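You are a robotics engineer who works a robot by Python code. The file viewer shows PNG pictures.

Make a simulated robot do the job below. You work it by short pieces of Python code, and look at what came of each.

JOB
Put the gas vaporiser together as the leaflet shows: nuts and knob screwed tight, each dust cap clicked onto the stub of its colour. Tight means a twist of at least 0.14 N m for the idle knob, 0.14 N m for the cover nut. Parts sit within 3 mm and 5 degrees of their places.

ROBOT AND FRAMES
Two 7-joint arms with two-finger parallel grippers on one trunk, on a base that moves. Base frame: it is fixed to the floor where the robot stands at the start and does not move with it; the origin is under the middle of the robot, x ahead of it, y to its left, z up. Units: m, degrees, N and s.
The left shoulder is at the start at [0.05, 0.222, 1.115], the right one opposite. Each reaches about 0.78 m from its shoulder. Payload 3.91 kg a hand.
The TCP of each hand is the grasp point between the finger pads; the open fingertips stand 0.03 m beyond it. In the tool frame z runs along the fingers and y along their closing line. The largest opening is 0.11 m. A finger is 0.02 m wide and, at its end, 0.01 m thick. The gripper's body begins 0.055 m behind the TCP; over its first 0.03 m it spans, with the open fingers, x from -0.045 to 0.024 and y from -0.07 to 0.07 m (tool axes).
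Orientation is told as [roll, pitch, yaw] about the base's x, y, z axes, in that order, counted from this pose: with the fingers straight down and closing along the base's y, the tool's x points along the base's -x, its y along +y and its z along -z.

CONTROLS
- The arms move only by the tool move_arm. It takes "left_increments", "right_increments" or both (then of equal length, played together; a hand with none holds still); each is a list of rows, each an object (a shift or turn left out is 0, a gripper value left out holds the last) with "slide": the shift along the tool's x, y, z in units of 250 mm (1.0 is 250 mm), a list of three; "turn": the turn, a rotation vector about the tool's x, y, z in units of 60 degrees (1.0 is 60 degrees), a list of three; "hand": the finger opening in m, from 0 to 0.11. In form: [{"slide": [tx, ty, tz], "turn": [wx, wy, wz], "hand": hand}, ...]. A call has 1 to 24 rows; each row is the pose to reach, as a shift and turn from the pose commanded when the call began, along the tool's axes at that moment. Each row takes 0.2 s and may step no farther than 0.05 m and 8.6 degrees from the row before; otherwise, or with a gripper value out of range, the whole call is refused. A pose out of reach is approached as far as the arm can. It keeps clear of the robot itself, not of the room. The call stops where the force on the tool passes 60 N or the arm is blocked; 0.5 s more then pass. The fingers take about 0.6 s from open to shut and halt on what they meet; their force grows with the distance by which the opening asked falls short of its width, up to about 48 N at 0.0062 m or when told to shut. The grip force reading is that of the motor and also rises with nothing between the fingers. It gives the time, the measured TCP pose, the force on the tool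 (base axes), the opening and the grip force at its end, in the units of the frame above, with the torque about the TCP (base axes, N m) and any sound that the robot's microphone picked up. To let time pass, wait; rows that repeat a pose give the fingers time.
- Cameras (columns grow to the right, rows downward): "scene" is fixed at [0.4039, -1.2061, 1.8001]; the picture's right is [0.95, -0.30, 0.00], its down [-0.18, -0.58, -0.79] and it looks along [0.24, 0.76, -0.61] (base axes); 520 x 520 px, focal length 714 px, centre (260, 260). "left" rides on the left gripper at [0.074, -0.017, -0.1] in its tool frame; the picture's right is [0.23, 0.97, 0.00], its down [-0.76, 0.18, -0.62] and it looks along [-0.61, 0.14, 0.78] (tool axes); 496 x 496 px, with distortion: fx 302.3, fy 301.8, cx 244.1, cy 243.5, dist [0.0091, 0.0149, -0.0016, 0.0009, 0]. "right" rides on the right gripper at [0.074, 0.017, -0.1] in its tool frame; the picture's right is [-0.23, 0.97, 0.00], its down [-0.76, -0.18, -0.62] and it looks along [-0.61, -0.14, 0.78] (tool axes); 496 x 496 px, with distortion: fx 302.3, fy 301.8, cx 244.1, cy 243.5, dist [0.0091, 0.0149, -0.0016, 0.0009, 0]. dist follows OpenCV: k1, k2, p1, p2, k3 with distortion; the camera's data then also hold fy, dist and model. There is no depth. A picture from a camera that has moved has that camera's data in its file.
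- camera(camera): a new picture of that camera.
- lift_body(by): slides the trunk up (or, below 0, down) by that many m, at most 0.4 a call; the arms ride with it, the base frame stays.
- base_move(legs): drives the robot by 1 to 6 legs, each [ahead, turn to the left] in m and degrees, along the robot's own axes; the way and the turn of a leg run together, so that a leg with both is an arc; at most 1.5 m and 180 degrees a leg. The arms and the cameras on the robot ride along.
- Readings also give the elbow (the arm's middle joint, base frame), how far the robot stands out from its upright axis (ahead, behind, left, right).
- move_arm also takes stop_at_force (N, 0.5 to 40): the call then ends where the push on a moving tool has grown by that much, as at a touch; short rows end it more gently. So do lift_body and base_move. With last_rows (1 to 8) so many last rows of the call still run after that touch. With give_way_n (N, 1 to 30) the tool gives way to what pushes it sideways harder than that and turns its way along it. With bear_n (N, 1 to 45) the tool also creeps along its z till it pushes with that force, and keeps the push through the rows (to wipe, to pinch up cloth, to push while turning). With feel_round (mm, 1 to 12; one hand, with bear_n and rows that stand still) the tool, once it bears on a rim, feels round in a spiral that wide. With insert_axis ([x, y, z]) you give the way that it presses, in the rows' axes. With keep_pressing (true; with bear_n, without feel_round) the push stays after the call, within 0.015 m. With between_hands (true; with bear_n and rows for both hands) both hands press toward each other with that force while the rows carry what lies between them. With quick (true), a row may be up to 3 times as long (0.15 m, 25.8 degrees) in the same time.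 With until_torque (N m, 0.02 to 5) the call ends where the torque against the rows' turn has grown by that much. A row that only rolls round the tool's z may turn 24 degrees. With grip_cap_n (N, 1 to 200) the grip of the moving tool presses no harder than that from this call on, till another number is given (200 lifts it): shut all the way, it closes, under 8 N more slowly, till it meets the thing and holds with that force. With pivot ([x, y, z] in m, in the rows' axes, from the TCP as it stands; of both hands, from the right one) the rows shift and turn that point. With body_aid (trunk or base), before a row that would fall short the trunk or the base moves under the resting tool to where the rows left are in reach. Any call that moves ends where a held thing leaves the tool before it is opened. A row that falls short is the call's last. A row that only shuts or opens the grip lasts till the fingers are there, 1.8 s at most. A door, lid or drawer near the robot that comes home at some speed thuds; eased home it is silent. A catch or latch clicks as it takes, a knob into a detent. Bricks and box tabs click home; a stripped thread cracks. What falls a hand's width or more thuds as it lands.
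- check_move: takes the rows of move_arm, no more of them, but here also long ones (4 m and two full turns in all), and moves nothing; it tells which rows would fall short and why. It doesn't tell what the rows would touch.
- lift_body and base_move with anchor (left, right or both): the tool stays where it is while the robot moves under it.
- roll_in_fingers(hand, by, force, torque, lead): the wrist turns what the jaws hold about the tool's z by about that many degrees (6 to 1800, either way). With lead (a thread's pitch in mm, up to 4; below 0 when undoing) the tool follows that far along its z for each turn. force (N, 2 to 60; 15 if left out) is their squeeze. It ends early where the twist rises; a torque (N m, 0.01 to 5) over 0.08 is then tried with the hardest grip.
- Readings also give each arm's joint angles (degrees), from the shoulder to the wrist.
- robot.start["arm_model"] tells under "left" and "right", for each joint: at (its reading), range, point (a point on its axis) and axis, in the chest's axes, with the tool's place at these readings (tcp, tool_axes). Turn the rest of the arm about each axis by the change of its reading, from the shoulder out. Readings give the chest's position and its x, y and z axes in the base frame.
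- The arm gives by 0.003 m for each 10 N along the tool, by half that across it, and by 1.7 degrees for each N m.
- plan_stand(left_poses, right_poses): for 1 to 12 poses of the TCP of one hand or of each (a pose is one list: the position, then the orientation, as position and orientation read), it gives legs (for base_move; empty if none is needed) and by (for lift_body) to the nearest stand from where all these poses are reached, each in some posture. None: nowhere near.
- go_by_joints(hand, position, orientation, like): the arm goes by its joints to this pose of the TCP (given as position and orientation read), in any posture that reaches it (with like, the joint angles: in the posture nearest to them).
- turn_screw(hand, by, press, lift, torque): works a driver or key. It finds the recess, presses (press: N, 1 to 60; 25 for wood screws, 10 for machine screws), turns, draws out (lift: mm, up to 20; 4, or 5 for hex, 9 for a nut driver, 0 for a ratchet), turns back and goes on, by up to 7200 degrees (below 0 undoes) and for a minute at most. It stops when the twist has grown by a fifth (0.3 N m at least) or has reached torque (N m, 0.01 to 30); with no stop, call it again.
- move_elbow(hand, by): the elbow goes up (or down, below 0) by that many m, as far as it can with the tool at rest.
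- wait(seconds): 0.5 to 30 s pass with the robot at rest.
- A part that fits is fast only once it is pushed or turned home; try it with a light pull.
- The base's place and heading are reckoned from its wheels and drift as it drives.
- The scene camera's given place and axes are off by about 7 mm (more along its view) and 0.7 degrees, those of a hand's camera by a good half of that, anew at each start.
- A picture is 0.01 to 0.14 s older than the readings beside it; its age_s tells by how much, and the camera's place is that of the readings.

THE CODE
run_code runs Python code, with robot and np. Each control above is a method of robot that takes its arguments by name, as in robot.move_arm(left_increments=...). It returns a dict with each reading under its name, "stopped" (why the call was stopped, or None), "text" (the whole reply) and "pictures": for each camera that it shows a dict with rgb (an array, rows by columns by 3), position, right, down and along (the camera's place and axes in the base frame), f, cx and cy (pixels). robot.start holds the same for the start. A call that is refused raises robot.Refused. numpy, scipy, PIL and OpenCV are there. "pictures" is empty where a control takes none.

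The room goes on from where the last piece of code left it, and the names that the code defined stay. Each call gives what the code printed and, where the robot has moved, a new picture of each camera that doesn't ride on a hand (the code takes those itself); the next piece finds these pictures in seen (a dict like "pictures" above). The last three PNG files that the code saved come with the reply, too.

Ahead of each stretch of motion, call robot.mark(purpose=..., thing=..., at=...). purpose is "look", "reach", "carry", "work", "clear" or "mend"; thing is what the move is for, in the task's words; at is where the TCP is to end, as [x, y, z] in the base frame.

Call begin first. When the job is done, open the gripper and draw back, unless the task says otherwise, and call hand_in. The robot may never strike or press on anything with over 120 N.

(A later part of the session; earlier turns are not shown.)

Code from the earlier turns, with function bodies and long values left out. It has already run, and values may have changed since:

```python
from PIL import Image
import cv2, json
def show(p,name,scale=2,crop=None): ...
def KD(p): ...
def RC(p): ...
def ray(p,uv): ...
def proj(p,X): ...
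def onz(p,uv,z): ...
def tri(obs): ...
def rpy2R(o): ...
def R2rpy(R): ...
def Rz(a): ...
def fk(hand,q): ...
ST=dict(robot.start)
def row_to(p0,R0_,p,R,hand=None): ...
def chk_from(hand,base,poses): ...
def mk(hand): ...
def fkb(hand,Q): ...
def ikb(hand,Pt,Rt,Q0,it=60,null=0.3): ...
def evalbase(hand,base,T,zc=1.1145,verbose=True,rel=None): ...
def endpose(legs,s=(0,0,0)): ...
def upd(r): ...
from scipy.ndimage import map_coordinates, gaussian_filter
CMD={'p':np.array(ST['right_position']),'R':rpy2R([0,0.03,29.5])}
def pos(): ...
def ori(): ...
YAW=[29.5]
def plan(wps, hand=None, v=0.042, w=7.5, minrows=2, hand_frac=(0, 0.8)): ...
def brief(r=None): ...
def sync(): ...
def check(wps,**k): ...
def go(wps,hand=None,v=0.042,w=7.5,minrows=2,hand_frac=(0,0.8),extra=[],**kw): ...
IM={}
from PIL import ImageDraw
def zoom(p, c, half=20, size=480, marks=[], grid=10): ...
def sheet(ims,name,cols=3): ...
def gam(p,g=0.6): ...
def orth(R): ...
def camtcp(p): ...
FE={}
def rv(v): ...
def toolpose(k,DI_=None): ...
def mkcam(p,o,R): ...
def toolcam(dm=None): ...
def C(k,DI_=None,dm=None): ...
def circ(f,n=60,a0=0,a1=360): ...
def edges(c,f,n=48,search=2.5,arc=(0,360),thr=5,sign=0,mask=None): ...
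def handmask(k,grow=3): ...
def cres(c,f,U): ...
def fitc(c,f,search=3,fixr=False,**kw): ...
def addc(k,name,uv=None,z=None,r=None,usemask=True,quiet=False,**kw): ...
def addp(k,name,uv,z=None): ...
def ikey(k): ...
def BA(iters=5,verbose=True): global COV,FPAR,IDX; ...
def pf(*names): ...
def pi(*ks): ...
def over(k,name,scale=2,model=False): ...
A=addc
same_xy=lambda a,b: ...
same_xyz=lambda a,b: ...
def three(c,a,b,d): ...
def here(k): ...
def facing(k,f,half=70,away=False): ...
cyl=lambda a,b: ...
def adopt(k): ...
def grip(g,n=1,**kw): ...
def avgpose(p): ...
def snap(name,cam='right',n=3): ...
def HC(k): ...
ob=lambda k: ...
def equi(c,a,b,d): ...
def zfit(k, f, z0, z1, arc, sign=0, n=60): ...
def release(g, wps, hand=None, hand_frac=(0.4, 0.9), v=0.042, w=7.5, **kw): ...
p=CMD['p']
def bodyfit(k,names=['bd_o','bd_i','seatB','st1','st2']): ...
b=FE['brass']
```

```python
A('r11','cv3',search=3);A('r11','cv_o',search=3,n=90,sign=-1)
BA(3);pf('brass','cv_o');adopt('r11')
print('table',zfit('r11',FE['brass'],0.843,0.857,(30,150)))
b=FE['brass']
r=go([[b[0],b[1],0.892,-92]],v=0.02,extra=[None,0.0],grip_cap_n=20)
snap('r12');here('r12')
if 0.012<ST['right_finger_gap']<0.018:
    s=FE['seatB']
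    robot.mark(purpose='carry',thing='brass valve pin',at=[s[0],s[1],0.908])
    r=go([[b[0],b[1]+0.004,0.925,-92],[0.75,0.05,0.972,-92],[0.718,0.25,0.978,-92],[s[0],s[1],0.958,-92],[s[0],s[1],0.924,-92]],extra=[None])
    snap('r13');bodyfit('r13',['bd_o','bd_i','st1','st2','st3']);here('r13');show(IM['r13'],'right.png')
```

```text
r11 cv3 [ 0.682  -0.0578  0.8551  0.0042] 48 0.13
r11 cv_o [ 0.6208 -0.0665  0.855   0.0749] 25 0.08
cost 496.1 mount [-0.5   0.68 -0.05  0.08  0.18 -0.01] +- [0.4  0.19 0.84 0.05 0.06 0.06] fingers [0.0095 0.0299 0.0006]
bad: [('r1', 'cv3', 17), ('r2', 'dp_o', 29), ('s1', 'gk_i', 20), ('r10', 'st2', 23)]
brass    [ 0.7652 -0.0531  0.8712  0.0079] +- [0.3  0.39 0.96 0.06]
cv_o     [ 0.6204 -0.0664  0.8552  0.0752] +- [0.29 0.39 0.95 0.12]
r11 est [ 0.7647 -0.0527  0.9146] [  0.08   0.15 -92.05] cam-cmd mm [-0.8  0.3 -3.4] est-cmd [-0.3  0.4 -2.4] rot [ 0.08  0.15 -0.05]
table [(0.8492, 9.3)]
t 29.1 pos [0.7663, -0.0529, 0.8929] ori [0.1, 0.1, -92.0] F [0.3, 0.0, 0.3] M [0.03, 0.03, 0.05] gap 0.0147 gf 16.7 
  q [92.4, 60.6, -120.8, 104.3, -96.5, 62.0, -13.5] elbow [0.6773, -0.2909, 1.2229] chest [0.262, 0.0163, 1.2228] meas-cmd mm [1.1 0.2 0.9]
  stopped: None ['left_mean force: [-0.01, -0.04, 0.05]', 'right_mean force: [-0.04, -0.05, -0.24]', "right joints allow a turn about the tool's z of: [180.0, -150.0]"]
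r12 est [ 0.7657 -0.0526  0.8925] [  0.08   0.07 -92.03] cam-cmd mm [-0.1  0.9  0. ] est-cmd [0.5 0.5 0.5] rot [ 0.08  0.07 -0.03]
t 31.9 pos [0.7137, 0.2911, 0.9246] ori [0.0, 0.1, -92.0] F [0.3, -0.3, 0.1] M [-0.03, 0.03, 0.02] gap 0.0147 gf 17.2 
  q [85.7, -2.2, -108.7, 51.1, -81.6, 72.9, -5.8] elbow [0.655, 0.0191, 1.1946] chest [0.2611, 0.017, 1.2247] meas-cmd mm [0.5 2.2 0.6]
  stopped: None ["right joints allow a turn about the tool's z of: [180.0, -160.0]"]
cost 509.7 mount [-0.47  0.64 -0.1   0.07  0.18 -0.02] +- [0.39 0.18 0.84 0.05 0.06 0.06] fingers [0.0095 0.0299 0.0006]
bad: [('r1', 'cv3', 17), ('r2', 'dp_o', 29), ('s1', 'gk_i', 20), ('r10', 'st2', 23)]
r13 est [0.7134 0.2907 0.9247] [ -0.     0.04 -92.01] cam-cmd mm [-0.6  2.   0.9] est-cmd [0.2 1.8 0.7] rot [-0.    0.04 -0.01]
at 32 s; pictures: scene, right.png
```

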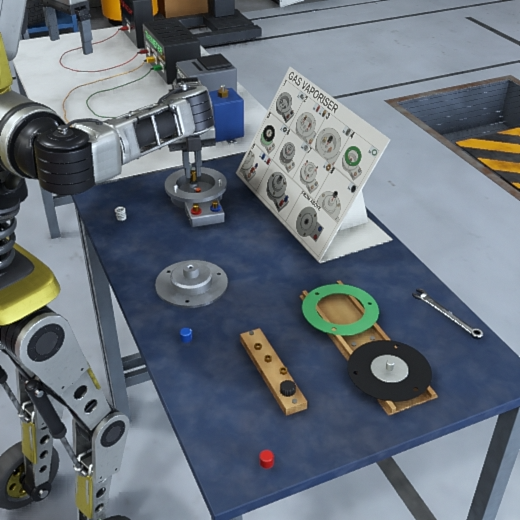

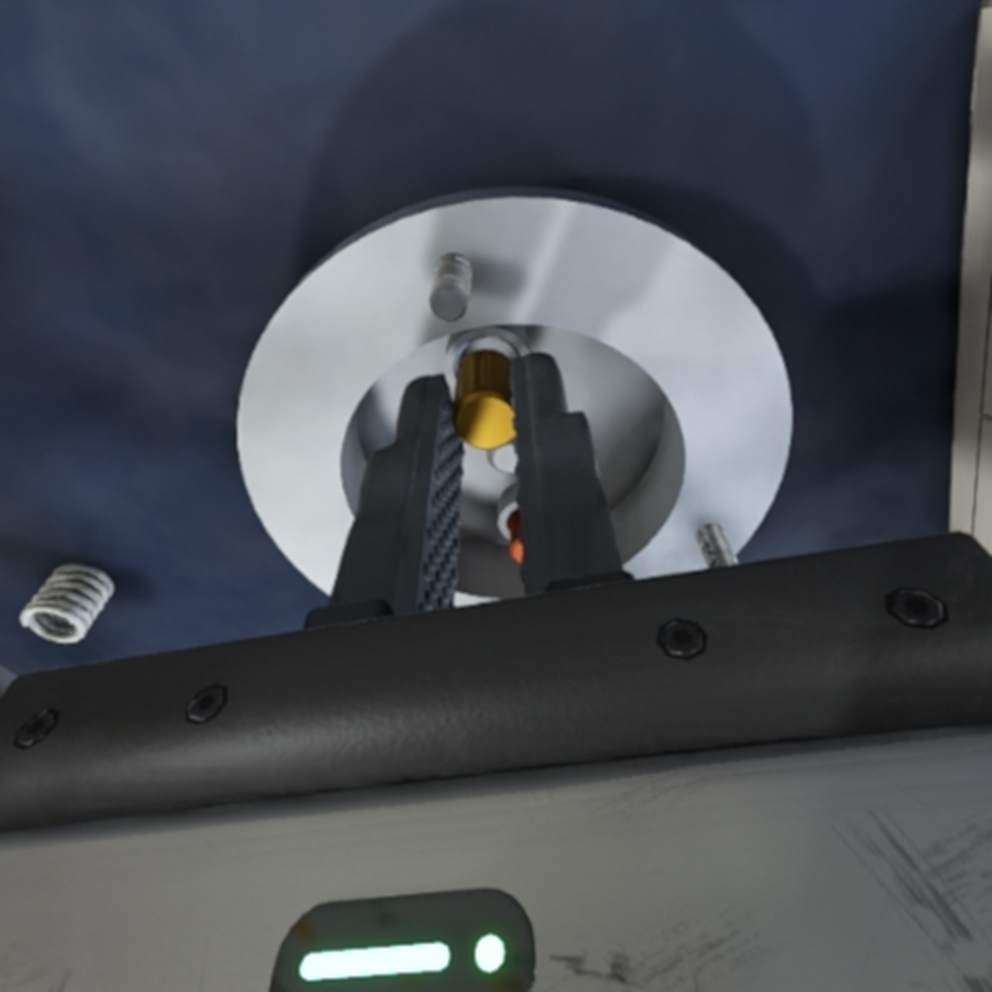

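```python
m=handmask('r13',0)
f2,U2,e=fitc(HC('r13'),[0,0,-0.0427,0.008],search=2,thr=2,mask=m,arc=(110,260),fixr=True);print(f2,len(U2),e)
f1,U1,e=fitc(HC('r13'),[0,0,-0.0217,0.008],search=2,thr=2,mask=m,arc=(-80,80),fixr=True);print(f1,len(U1),e)
pf('seatB','st3')
sheet([zoom(IM['r13'],(243,190),40,700,marks=[U1,U2,proj(C('r13'),circ(FE['seatB']))]),zoom(IM['r13'],(250,200),150,700,marks=ob('r13'),grid=50)],'a.png')
```

```text
[ 0.0003 -0.0005 -0.0427  0.008 ] 37 0.23675021613901015
[ 0.0004 -0.0006 -0.0217  0.008 ] 16 0.2864608746293062
seatB    [0.7132 0.289  0.8736 0.0121] +- [0.28 0.38 1.02 0.05]
st3      [0.7144 0.3221 0.9102 0.0028] +- [0.3  0.41 0.9  0.04]
at 32 s; pictures: a.png
```

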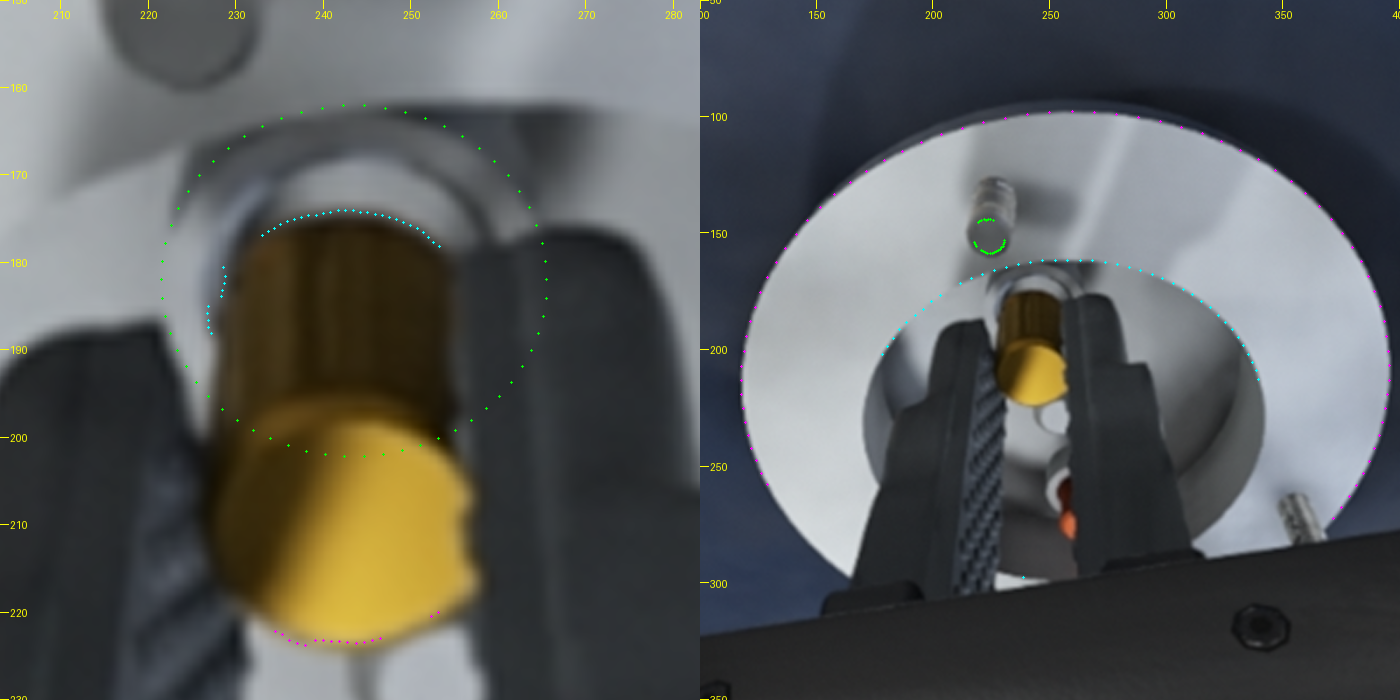

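```python
adopt('r13')
r=go([[0.7133,0.2898,0.919,-92],[0.7133,0.2898,0.904,-92]],v=0.003,stop_at_force=3)
snap('r14');bodyfit('r14',['bd_o','bd_i']);here('r14')
sheet([zoom(gam(IM['r14']),(243,195),40,700)],'a.png')
```

```text
r13 est [0.7134 0.2907 0.9247] [ -0.     0.04 -92.01] cam-cmd mm [-0.6  2.   0.9] est-cmd [0.2 1.8 0.7] rot [-0.    0.04 -0.01]
t 34.2 pos [0.7128, 0.2891, 0.9077] ori [0.1, 0.1, -92.0] F [0.0, -0.1, 0.5] M [-0.01, -0.03, 0.0] gap 0.0147 gf 17.3 
  q [84.0, -2.5, -109.4, 50.2, -82.4, 71.5, -6.0] elbow [0.6539, 0.0182, 1.1915] chest [0.2611, 0.0169, 1.2246] meas-cmd mm [-0.5 -0.7  3.7]
  stopped: stopped in row 9 (right hand): the force on the tool changed by as much as was asked; the commanded pose now lies on the row's line, as far along as the tool got ["right joints allow a turn about the tool's z of: [180.0, -160.0]", "stopped in row 9 (right hand): the force on the tool changed by as much as was asked; the commanded pose now lies on the row's line, as far along as the tool got"]
cost 514.6 mount [-0.41  0.63 -0.14  0.06  0.17 -0.02] +- [0.38 0.18 0.84 0.04 0.06 0.05] fingers [0.0095 0.0299 0.0006]
bad: [('r1', 'cv3', 17), ('r2', 'dp_o', 29), ('s1', 'gk_i', 20), ('r10', 'st2', 23)]
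r14 est [0.7129 0.2888 0.9082] [  0.09   0.08 -91.98] cam-cmd mm [-0.2 -0.9  0.1] est-cmd [ 0.1 -0.3  0.5] rot [0.09 0.08 0.02]
at 34 s; pictures: scene, a.png
```

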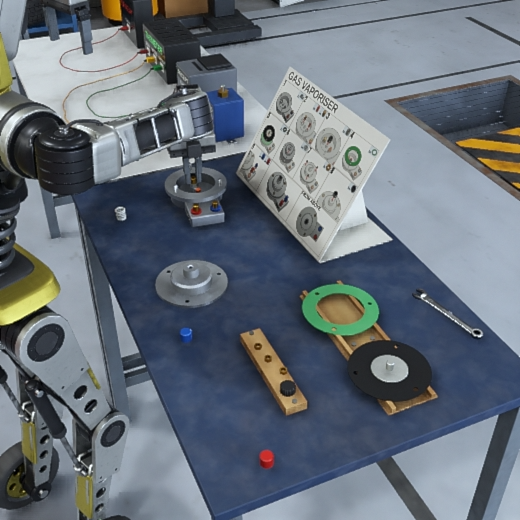

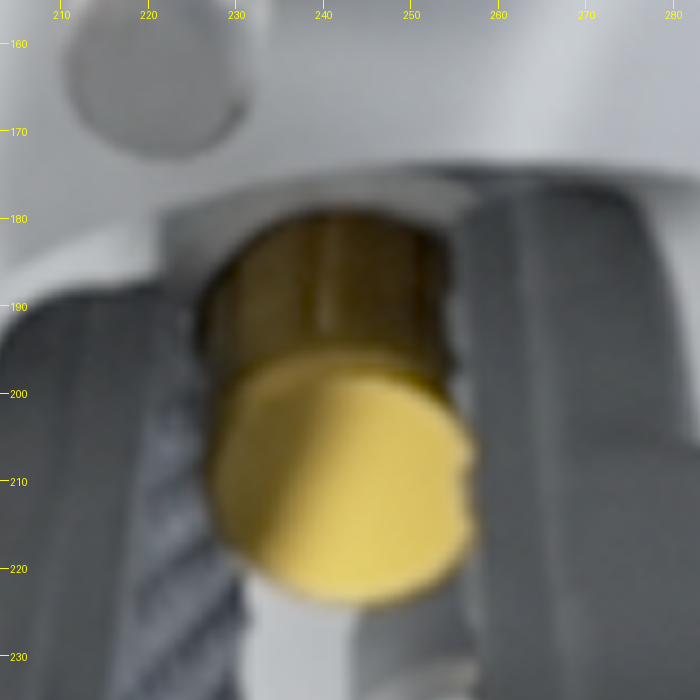

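```python
sheet([zoom(IM['r13'],(33,301),30),zoom(IM['l1'],(142,16),16),zoom(IM['r1'],(348,39),16),zoom(IM['s1'],(120,213),12)],'a.png',4)
X,e=tri([(C('r6'),(22,194)),(C('r13'),(26.5,312)),(C('s1'),(119.3,209)),(C('r1'),(349.3,37.7))]);print(X,e)
SPR=np.r_[X,0.0095]
print(zfit('r6',SPR,0.843,0.857,facing('r6',SPR,60)))
adopt('r14');p=CMD['p']
wp=[[p[0],p[1],0.945,-92],[0.66,0.272,0.968,-92],[0.55,0.238,0.945,-92],[X[0],X[1],0.92,-92]]
check(wp)
```

```text
[0.5198 0.2243 0.8726] [array([-0.8,  0.2]), array([-0.6,  0.8]), array([0.1, 0.6]), array([0.3, 0.9])]
[(0.846, 24.1)]
r14 est [0.7129 0.2888 0.9082] [  0.09   0.08 -91.98] cam-cmd mm [-0.2 -0.9  0.1] est-cmd [ 0.1 -0.3  0.5] rot [0.09 0.08 0.02]
8 every row is in reach
at 34 s; pictures: scene, a.png
```

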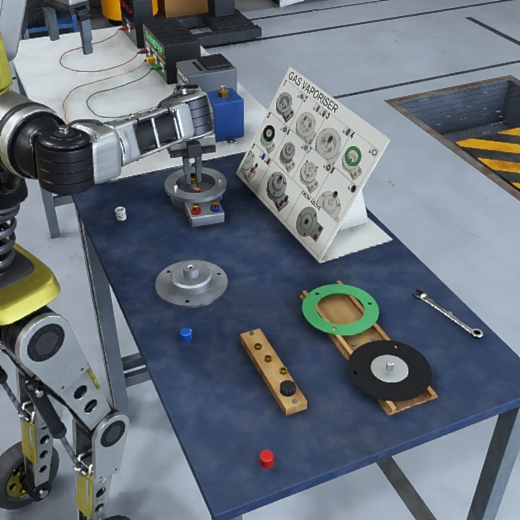

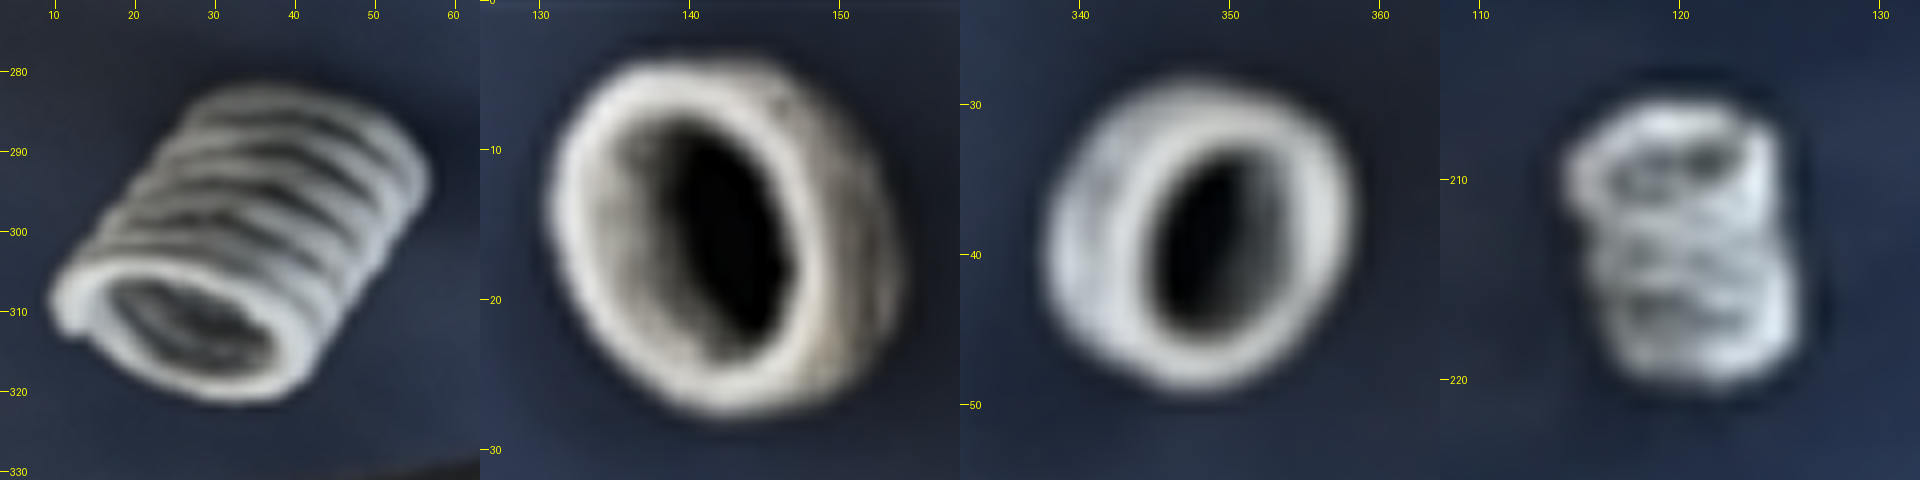

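```python
robot.mark(purpose='reach',thing='spring',at=[SPR[0],SPR[1],0.89])
r=release(0.021,wp,hand=0.04,hand_frac=(0.45,0.9),v=0.035)
snap('r15');here('r15');show(IM['r15'],'right.png')
sheet([zoom(IM['r15'],(243,175),40,700,marks=[proj(C('r15'),circ([SPR[0],SPR[1],z,0.0105])) for z in(0.8492,0.873)]),zoom(snap('l15','left'),(95,145),35,700)],'a.png')
```

```text
t 37.2 pos [0.5188, 0.2242, 0.9191] ori [0.2, 0.2, -91.9] F [0.2, -0.9, -0.5] M [0.0, 0.02, 0.0] gap 0.0396 gf 0.0 
  q [91.5, 1.0, -113.8, 100.1, -93.0, 66.4, 40.8] elbow [0.6675, 0.0059, 1.2237] chest [0.2611, 0.0169, 1.2242] meas-cmd mm [-1.  -0.1 -0.9]
  stopped: None ["right joints allow a turn about the tool's z of: [130.0, -210.0]"]
r15 est [0.5183 0.224  0.9182] [  0.18   0.14 -91.92] cam-cmd mm [-2.  -0.6 -2.8] est-cmd [-1.5 -0.3 -1.8] rot [0.18 0.14 0.08]
at 37 s; pictures: scene, right.png, a.png
```

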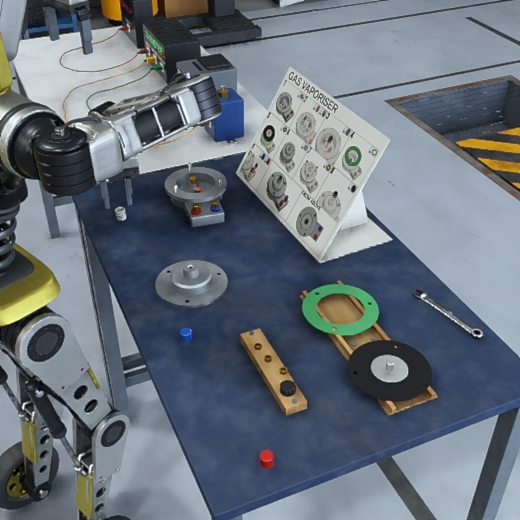

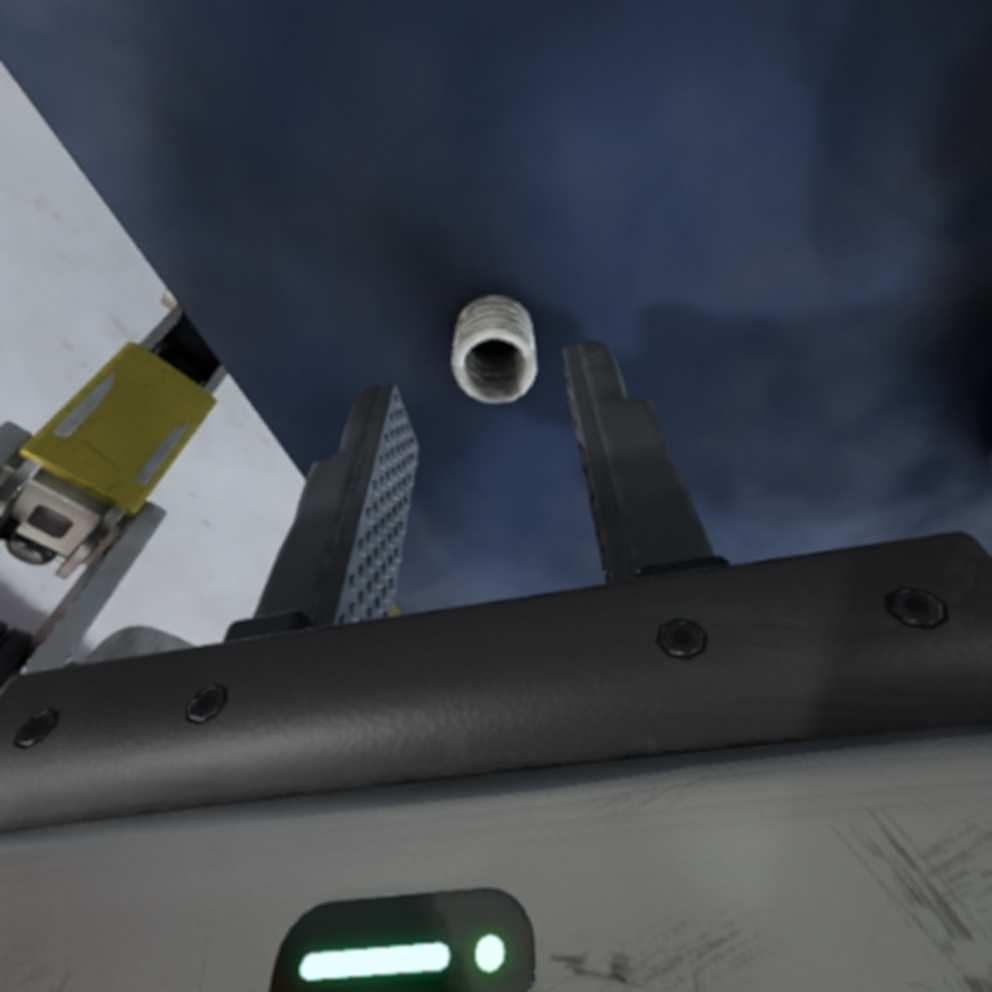

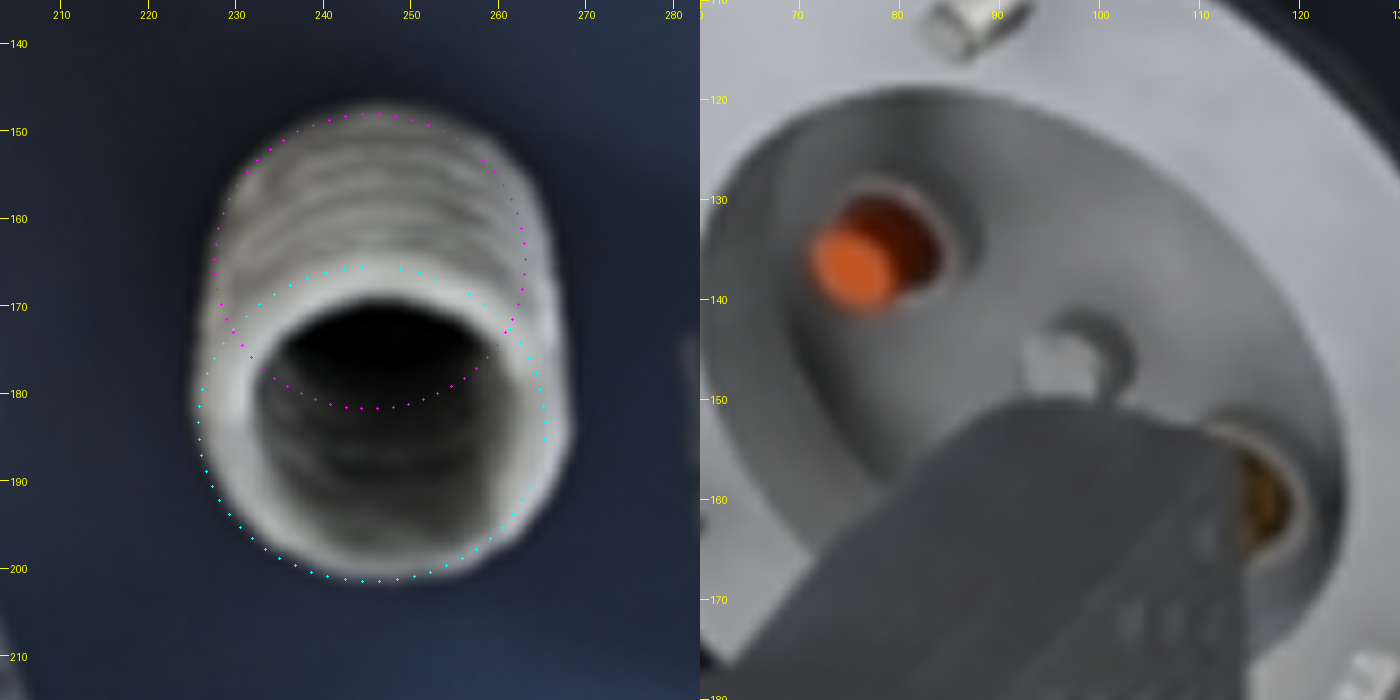

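```python
f,U,e=fitc(C('r15'),[SPR[0]+0.0007,SPR[1],0.8495,0.0112],search=2,arc=(0,180),fixr=True,sign=-1);print(f,len(U),e)
adopt('r15')
r=go([[f[0]-0.0005,f[1],0.889,-92]],v=0.02,extra=[None,0.0],grip_cap_n=15)
snap('r16');here('r16')
m=handmask('r16',0)
f2,U2,e=fitc(HC('r16'),[0,0,-0.0395,0.0112],search=3,thr=2,mask=m,arc=(110,250),fixr=True,sign=-1);print(f2,len(U2),e)
if 0.018<ST['right_finger_gap']<0.025:
    s=FE['post'][:3]-Rz(-92)@[f2[0],0,0]
    robot.mark(purpose='carry',thing='spring',at=[s[0],s[1],0.905])
    r=go([[f[0]+0.004,f[1]+0.001,0.92,-92],[0.61,0.242,0.972,-92],[0.685,0.256,0.974,-92],[s[0]-0.0005,s[1],0.955,-92],[s[0]-0.0005,s[1],0.923,-92]],v=0.035,extra=[None])
    snap('r17');bodyfit('r17',['bd_o','bd_i','st1','st2','st3']);here('r17');show(IM['r17'],'right.png');pf('post')
```

```text
[0.5205 0.2241 0.8495 0.0112] 45 0.2795754546902493
r15 est [0.5183 0.224  0.9182] [  0.18   0.14 -91.92] cam-cmd mm [-2.  -0.6 -2.8] est-cmd [-1.5 -0.3 -1.8] rot [0.18 0.14 0.08]
t 39.8 pos [0.5225, 0.2243, 0.8888] ori [0.2, 0.1, -91.9] F [-0.2, 0.2, -0.5] M [0.0, 0.02, 0.0] gap 0.0205 gf 14.2 
  q [88.3, 0.3, -116.3, 97.2, -95.7, 64.3, 40.1] elbow [0.6642, 0.0075, 1.2063] chest [0.2611, 0.0169, 1.2242] meas-cmd mm [ 2.5  0.2 -0.2]
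  stopped: None ['left_mean force: [0.03, 0.03, -0.11]', 'right_mean force: [0.02, -0.05, -0.07]', "right joints allow a turn about the tool's z of: [130.0, -210.0]"]
r16 est [0.5224 0.2249 0.8889] [  0.24   0.13 -91.92] cam-cmd mm [ 2.3  1.3 -0.1] est-cmd [ 2.4  0.8 -0.1] rot [0.24 0.13 0.08]
[-0.     -0.0003 -0.0395  0.0112] 43 0.18417267549486546
t 42.3 pos [0.7163, 0.2619, 0.9234] ori [0.2, 0.1, -91.9] F [-1.1, 0.6, -1.2] M [0.02, 0.0, 0.01] gap 0.0205 gf 14.2 
  q [87.0, 5.0, -108.9, 62.4, -83.8, 71.6, -1.7] elbow [0.6763, -0.0138, 1.2052] chest [0.261, 0.017, 1.2242] meas-cmd mm [4.5 2.  0.4]
  stopped: None ["right joints allow a turn about the tool's z of: [170.0, -170.0]"]
cost 534.4 mount [-0.41  0.64 -0.12  0.06  0.16 -0.02] +- [0.38 0.17 0.84 0.04 0.05 0.05] fingers [0.0095 0.0299 0.0006]
bad: [('r1', 'cv3', 17), ('r2', 'dp_o', 29), ('s1', 'gk_i', 20), ('r10', 'st2', 23)]
r17 est [0.7146 0.2605 0.9236] [  0.18   0.07 -92.  ] cam-cmd mm [2.5 0.2 1.4] est-cmd [2.8 0.6 0.6] rot [0.18 0.07 0.  ]
post     [0.7124 0.26   0.8768 0.0053] +- [0.24 0.36 0.95 0.04]
at 42 s; pictures: scene, right.png
```

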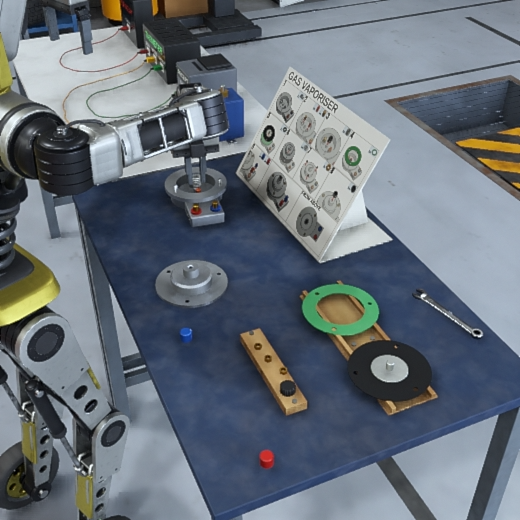

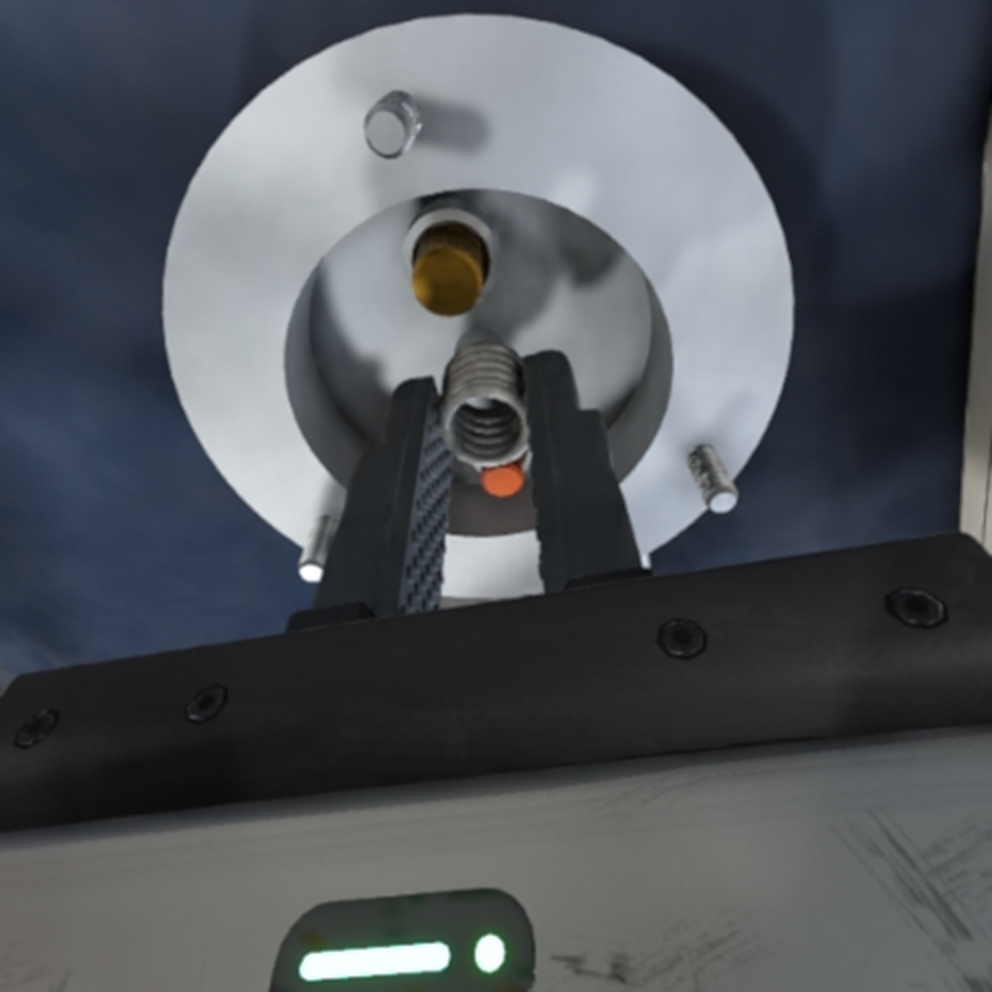

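```python
print('brass top',zfit('r17',np.r_[FE['seatB'][:3],0.0076],0.88,0.895,(-150,-30)))
adopt('r17')
r=go([[0.7130,0.2600,0.918,-92],[0.7130,0.2600,0.901,-92]],v=0.003,stop_at_force=3)
snap('r18');bodyfit('r18',['bd_o','bd_i','st2']);here('r18')
sheet([zoom(gam(IM['r18']),(243,195),50,700)],'a.png')
```

```text
brass top [(0.889, 50.3)]
r17 est [0.7146 0.2605 0.9236] [  0.18   0.07 -92.  ] cam-cmd mm [2.5 0.2 1.4] est-cmd [2.8 0.6 0.6] rot [0.18 0.07 0.  ]
t 44.9 pos [0.7119, 0.2591, 0.9046] ori [0.2, 0.1, -91.9] F [-0.3, 0.0, 0.0] M [-0.02, 0.02, -0.04] gap 0.0205 gf 14.4 
  q [85.0, 4.3, -109.6, 61.1, -84.8, 70.1, -1.8] elbow [0.673, -0.0125, 1.1891] chest [0.261, 0.0172, 1.2241] meas-cmd mm [-1.1 -0.9  3.6]
  stopped: stopped in row 10 (right hand): the force on the tool changed by as much as was asked; the commanded pose now lies on the row's line, as far along as the tool got ["right joints allow a turn about the tool's z of: [170.0, -170.0]", "stopped in row 10 (right hand): the force on the tool changed by as much as was asked; the commanded pose now lies on the row's line, as far along as the tool got"]
cost 543.5 mount [-0.39  0.65 -0.13  0.06  0.16 -0.02] +- [0.37 0.17 0.84 0.04 0.05 0.05] fingers [0.0095 0.0299 0.0007]
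bad: [('r1', 'cv3', 17), ('r2', 'dp_o', 29), ('s1', 'gk_i', 20), ('r10', 'st2', 23)]
r18 est [0.7124 0.2604 0.9052] [  0.24   0.11 -91.94] cam-cmd mm [0.9 1.5 0.1] est-cmd [0.5 1.3 0.6] rot [0.24 0.11 0.06]
at 45 s; pictures: scene, a.png
```

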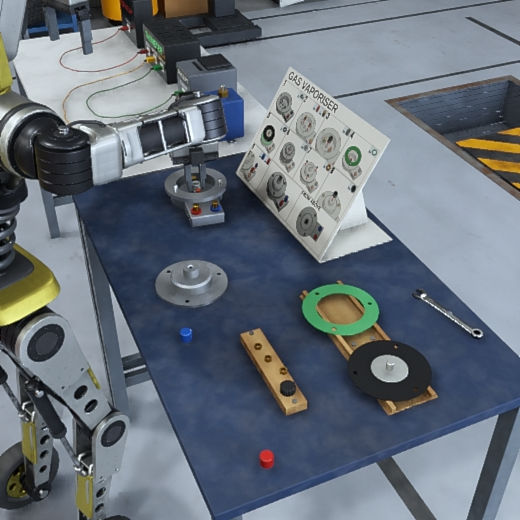

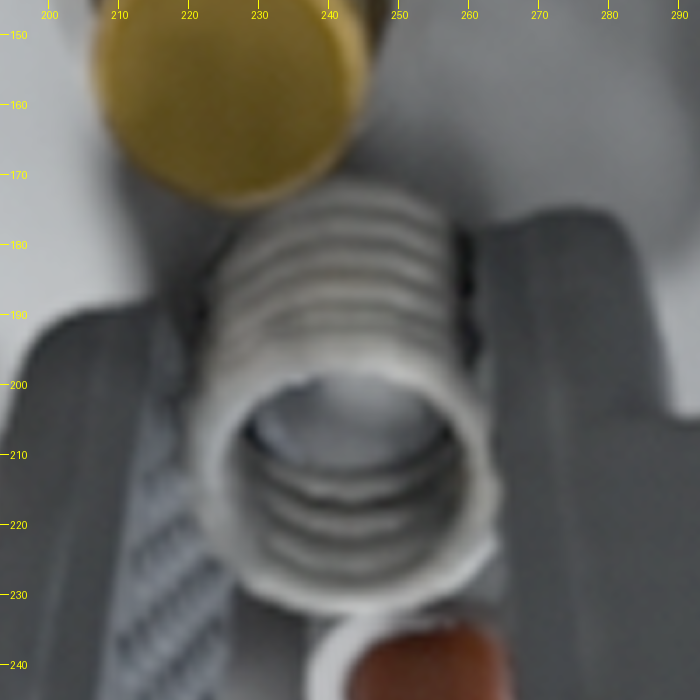

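```python
pf('gk_o','gk_i','gk1','gk2','gk3','dp_o')
def topview(k,c,z,half=0.12,size=720,marks=[]):
    g=np.linspace(half,-half,size);X,Y=np.meshgrid(g,g,indexing='ij')
    cam=C(k) if isinstance(k,str) else k
    U=proj(cam,np.c_[X.ravel()+c[0],Y.ravel()+c[1],np.full(size*size,z)]).reshape(size,size,2).astype(np.float32)
    im=Image.fromarray(cv2.remap(cam['rgb'],U[...,0],U[...,1],cv2.INTER_CUBIC));d=ImageDraw.Draw(im)
    for m in marks:
        m=np.array(m);pts=[tuple(((half-(q[1]-c[1]))/(2*half)*(size-1),(half-(q[0]-c[0]))/(2*half)*(size-1))) for q in m];d.line(pts+pts[:1],fill=(255,0,255))
    return im
def fingers(p,yaw,gap):
    return [[np.array(p[:2])+Rz(yaw)[:2,:2]@[x,s*(gap/2+y)] for x,y in[(-.01,0),(.01,0),(.01,.0105),(-.01,.0105)]] for s in(1,-1)]
g=FE['gk_o'];PH=100;GP=g[:3]+0.0607*np.array([np.cos(np.radians(PH)),np.sin(np.radians(PH)),0]);print(GP)
sheet([topview(k,g,0.861,marks=fingers(GP,-170,0.044)) for k in['r2','s1']],'a.png')
print('leaflet corner',onz(C('s1'),(319.5,261.5),0.849))
CMD['p']=np.array([0.7126,0.2602,0.9052]);p=CMD['p']
wp=[[p[0],p[1],0.945,-92],[0.725,0.20,0.972,-101],[0.81,-0.08,0.975,-148],[GP[0],GP[1],0.925,-170]]
check(wp)
```

```text
gk_o     [ 0.8781 -0.2491  0.864   0.0754] +- [0.39 0.45 1.02 0.14]
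gk_i     [ 0.8781 -0.249   0.8639  0.0476] +- [0.39 0.44 1.02 0.12]
gk1      [ 0.8508 -0.1931  0.8647  0.0042] +- [0.47 0.46 1.19 0.09]
gk2      [ 0.8426 -0.3     0.8634  0.0038] +- [0.47 0.59 1.2  0.14]
gk3      [ 0.9397 -0.2534  0.8643  0.004 ] +- [0.65 0.55 1.22 0.11]
dp_o     [ 0.8966 -0.4281  0.8638  0.0753] +- [0.43 0.56 1.03 0.15]
[ 0.8676 -0.1893  0.864 ]
leaflet corner [ 0.9038 -0.0786  0.849 ]
15 every row is in reach
at 45 s; pictures: scene, a.png
```

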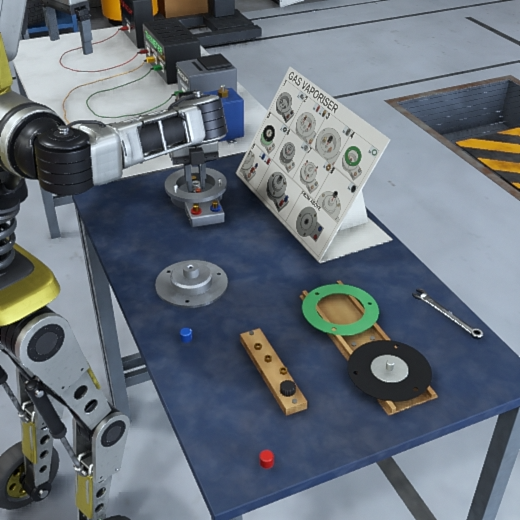

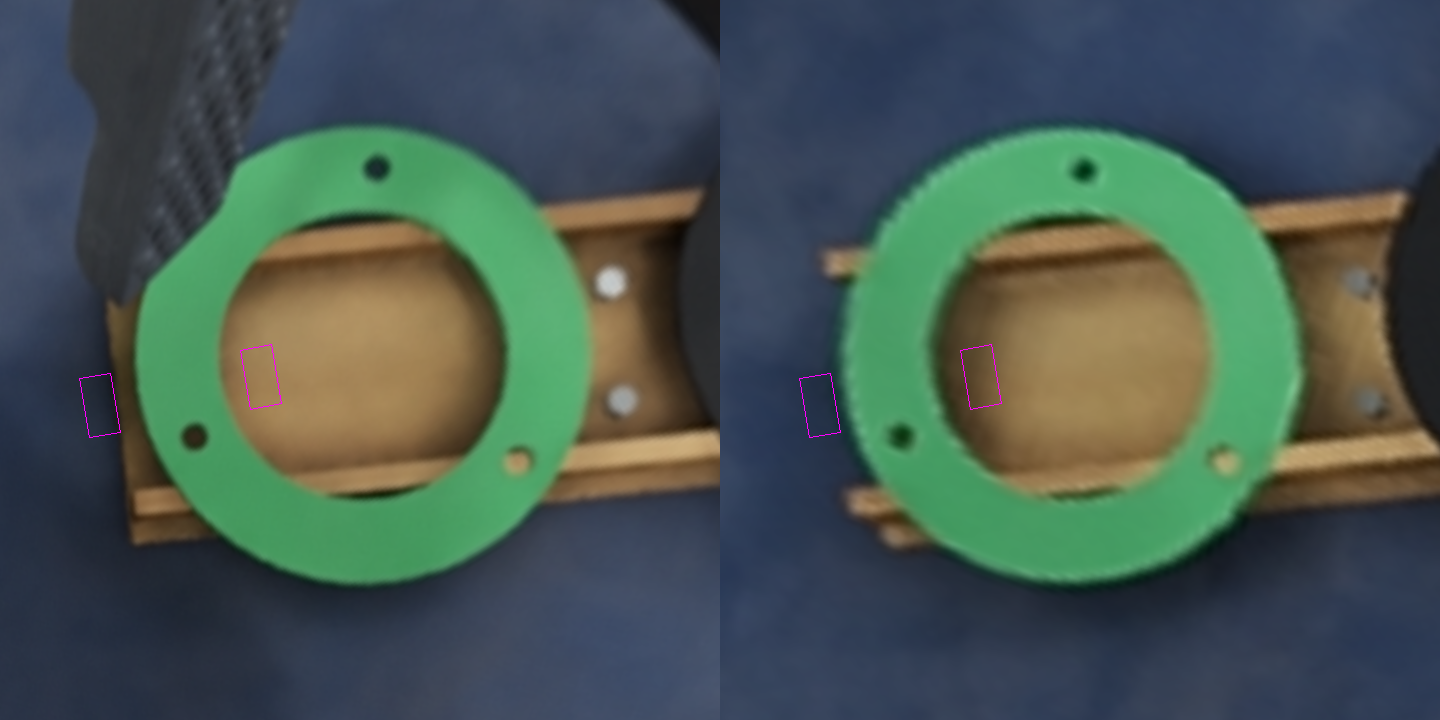

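```python
robot.mark(purpose='reach',thing='gasket',at=[GP[0],GP[1],0.887])
r=release(0.03,wp,hand=0.046,hand_frac=(0.3,0.9))
snap('r19');here('r19');show(IM['r19'],'right.png')
snap('s19','scene');snap('l19','left')
sheet([zoom(IM['s19'],(195,184),25,700,marks=[proj(C('s19'),circ([*FE[n][:2],0.887,r_],20)) for n,r_ in[('seatB',0.008),('seatO',0.006)]]),zoom(IM['l19'],(95,145),35,700)],'a.png')
```

```text
t 48.7 pos [0.8676, -0.1906, 0.9234] ori [0.2, 0.0, -170.0] F [-0.1, 1.5, 0.5] M [0.01, -0.01, 0.0] gap 0.0464 gf 0.1 
  q [95.2, 71.7, -118.3, 81.8, -84.9, 67.2, 28.3] elbow [0.6471, -0.3393, 1.2246] chest [0.261, 0.0172, 1.2241] meas-cmd mm [ 0.  -1.3 -1.6]
  stopped: None ["right joints allow a turn about the tool's z of: [140.0, -200.0]"]
r19 est [ 0.8676 -0.1907  0.9239] [   0.16   -0.04 -170.04] cam-cmd mm [ 0.1 -1.5 -0.6] est-cmd [ 0.1 -1.4 -1.1] rot [ 0.16 -0.04 -0.04]
at 49 s; pictures: scene, right.png, a.png
```

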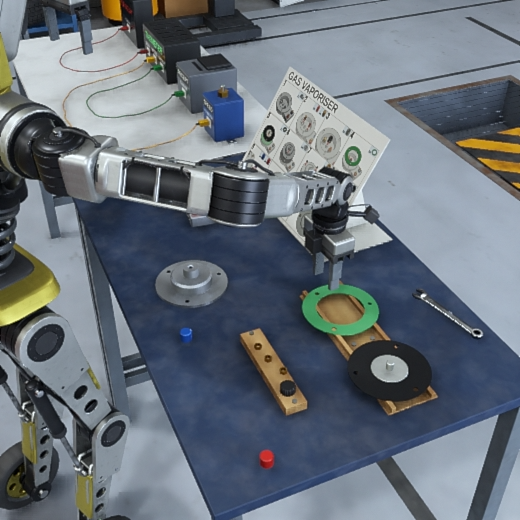

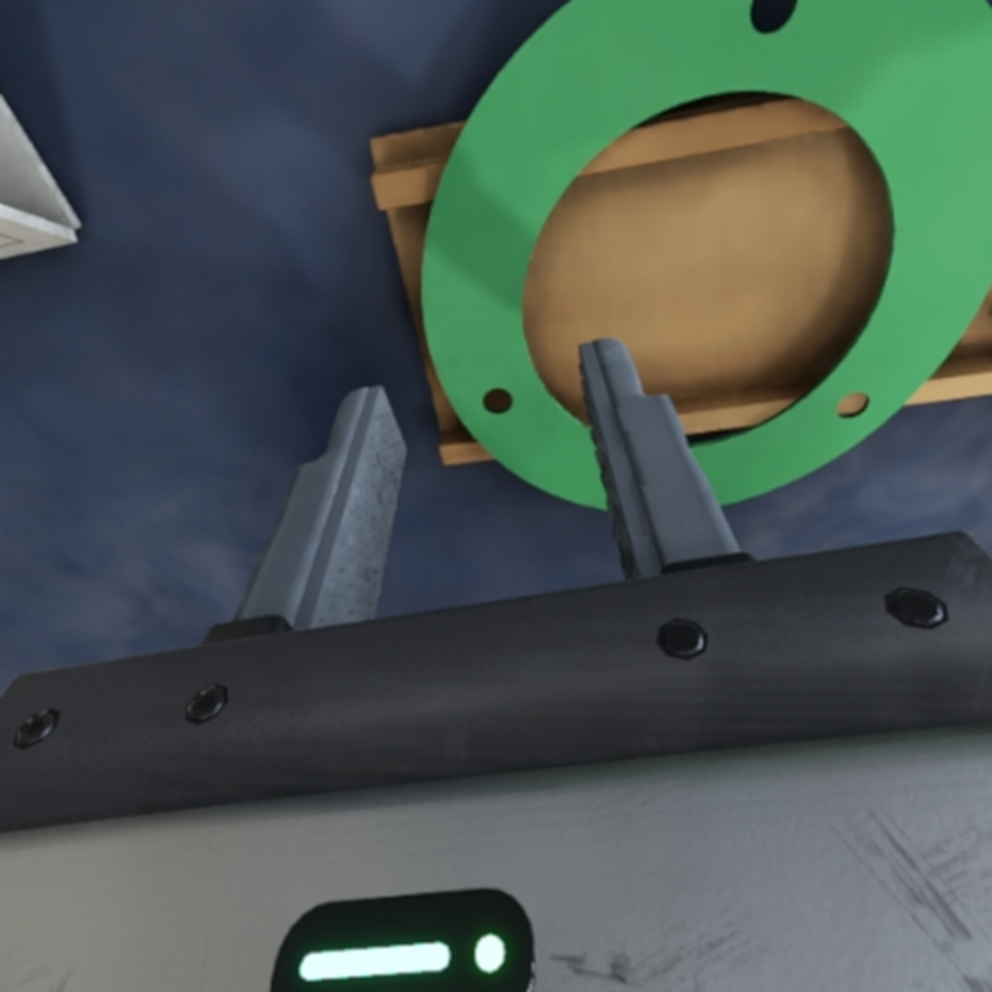

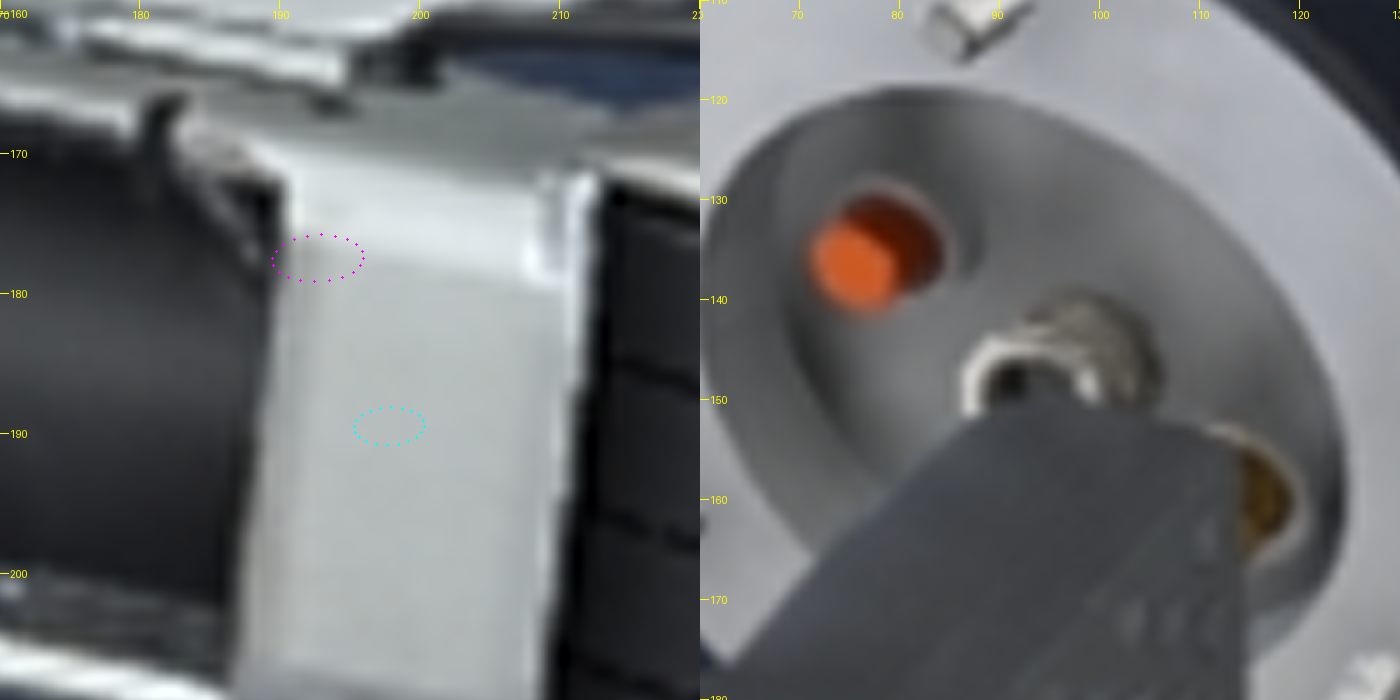

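```python
A('r19','gk_o',search=4,n=120);A('r19','gk_i',search=4,n=90)
for n in['gk1','gk2','gk3']:A('r19',n,search=3)
BA(3);pf('gk_o','gk_i','gk1','gk2','gk3');here('r19')
for n in['gk1','gk2','gk3']: d=FE[n]-FE['gk_o'];print(n,np.hypot(*d[:2]),np.degrees(np.arctan2(d[1],d[0]))%120)
sheet([zoom(IM['r19'],c,25) for c in[(195,88),(228,220),(248,200),(426,202)]]+[zoom(IM['r2'],(305,132),20),zoom(IM['r17'],(195,62),25)],'a.png')
```

```text
r19 gk_o [ 0.8769 -0.249   0.864   0.0753] 58 0.14
r19 gk_i [ 0.877  -0.249   0.8639  0.0479] 66 0.23
r19 gk1 [ 0.8502 -0.193   0.8647  0.0044] 48 0.08
r19 gk2 [ 0.8418 -0.3007  0.8634  0.0046] 48 0.14
r19 gk3 [ 0.939  -0.2532  0.8643  0.0045] 24 0.09
cost 620.0 mount [-0.29  0.69 -0.29  0.07  0.16 -0.01] +- [0.32 0.17 0.8  0.04 0.05 0.05] fingers [0.0096 0.0299 0.0007]
bad: [('r2', 'gk2', 40), ('r1', 'cv3', 17), ('r2', 'dp_o', 29), ('s1', 'gk_i', 24), ('r10', 'st2', 23)]
gk_o     [ 0.8777 -0.2489  0.8644  0.0752] +- [0.32 0.35 0.9  0.12]
gk_i     [ 0.8778 -0.2488  0.8644  0.0477] +- [0.32 0.35 0.9  0.09]
gk1      [ 0.8508 -0.1931  0.8647  0.0043] +- [0.31 0.33 0.9  0.05]
gk2      [ 0.8426 -0.3004  0.8637  0.0045] +- [0.34 0.4  0.93 0.06]
gk3      [ 0.9394 -0.2531  0.8648  0.0043] +- [0.38 0.39 0.95 0.07]
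r19 est [ 0.8681 -0.1908  0.9236] [   0.16   -0.03 -170.06] cam-cmd mm [ 0.1 -1.5 -0.6] est-cmd [ 0.5 -1.5 -1.4] rot [ 0.16 -0.03 -0.06]
gk1 0.06198586050406455 115.71041096237859
gk2 0.06229244026618653 115.6610769070901
gk3 0.06177302264693643 116.13174167996321
at 49 s; pictures: a.png
```

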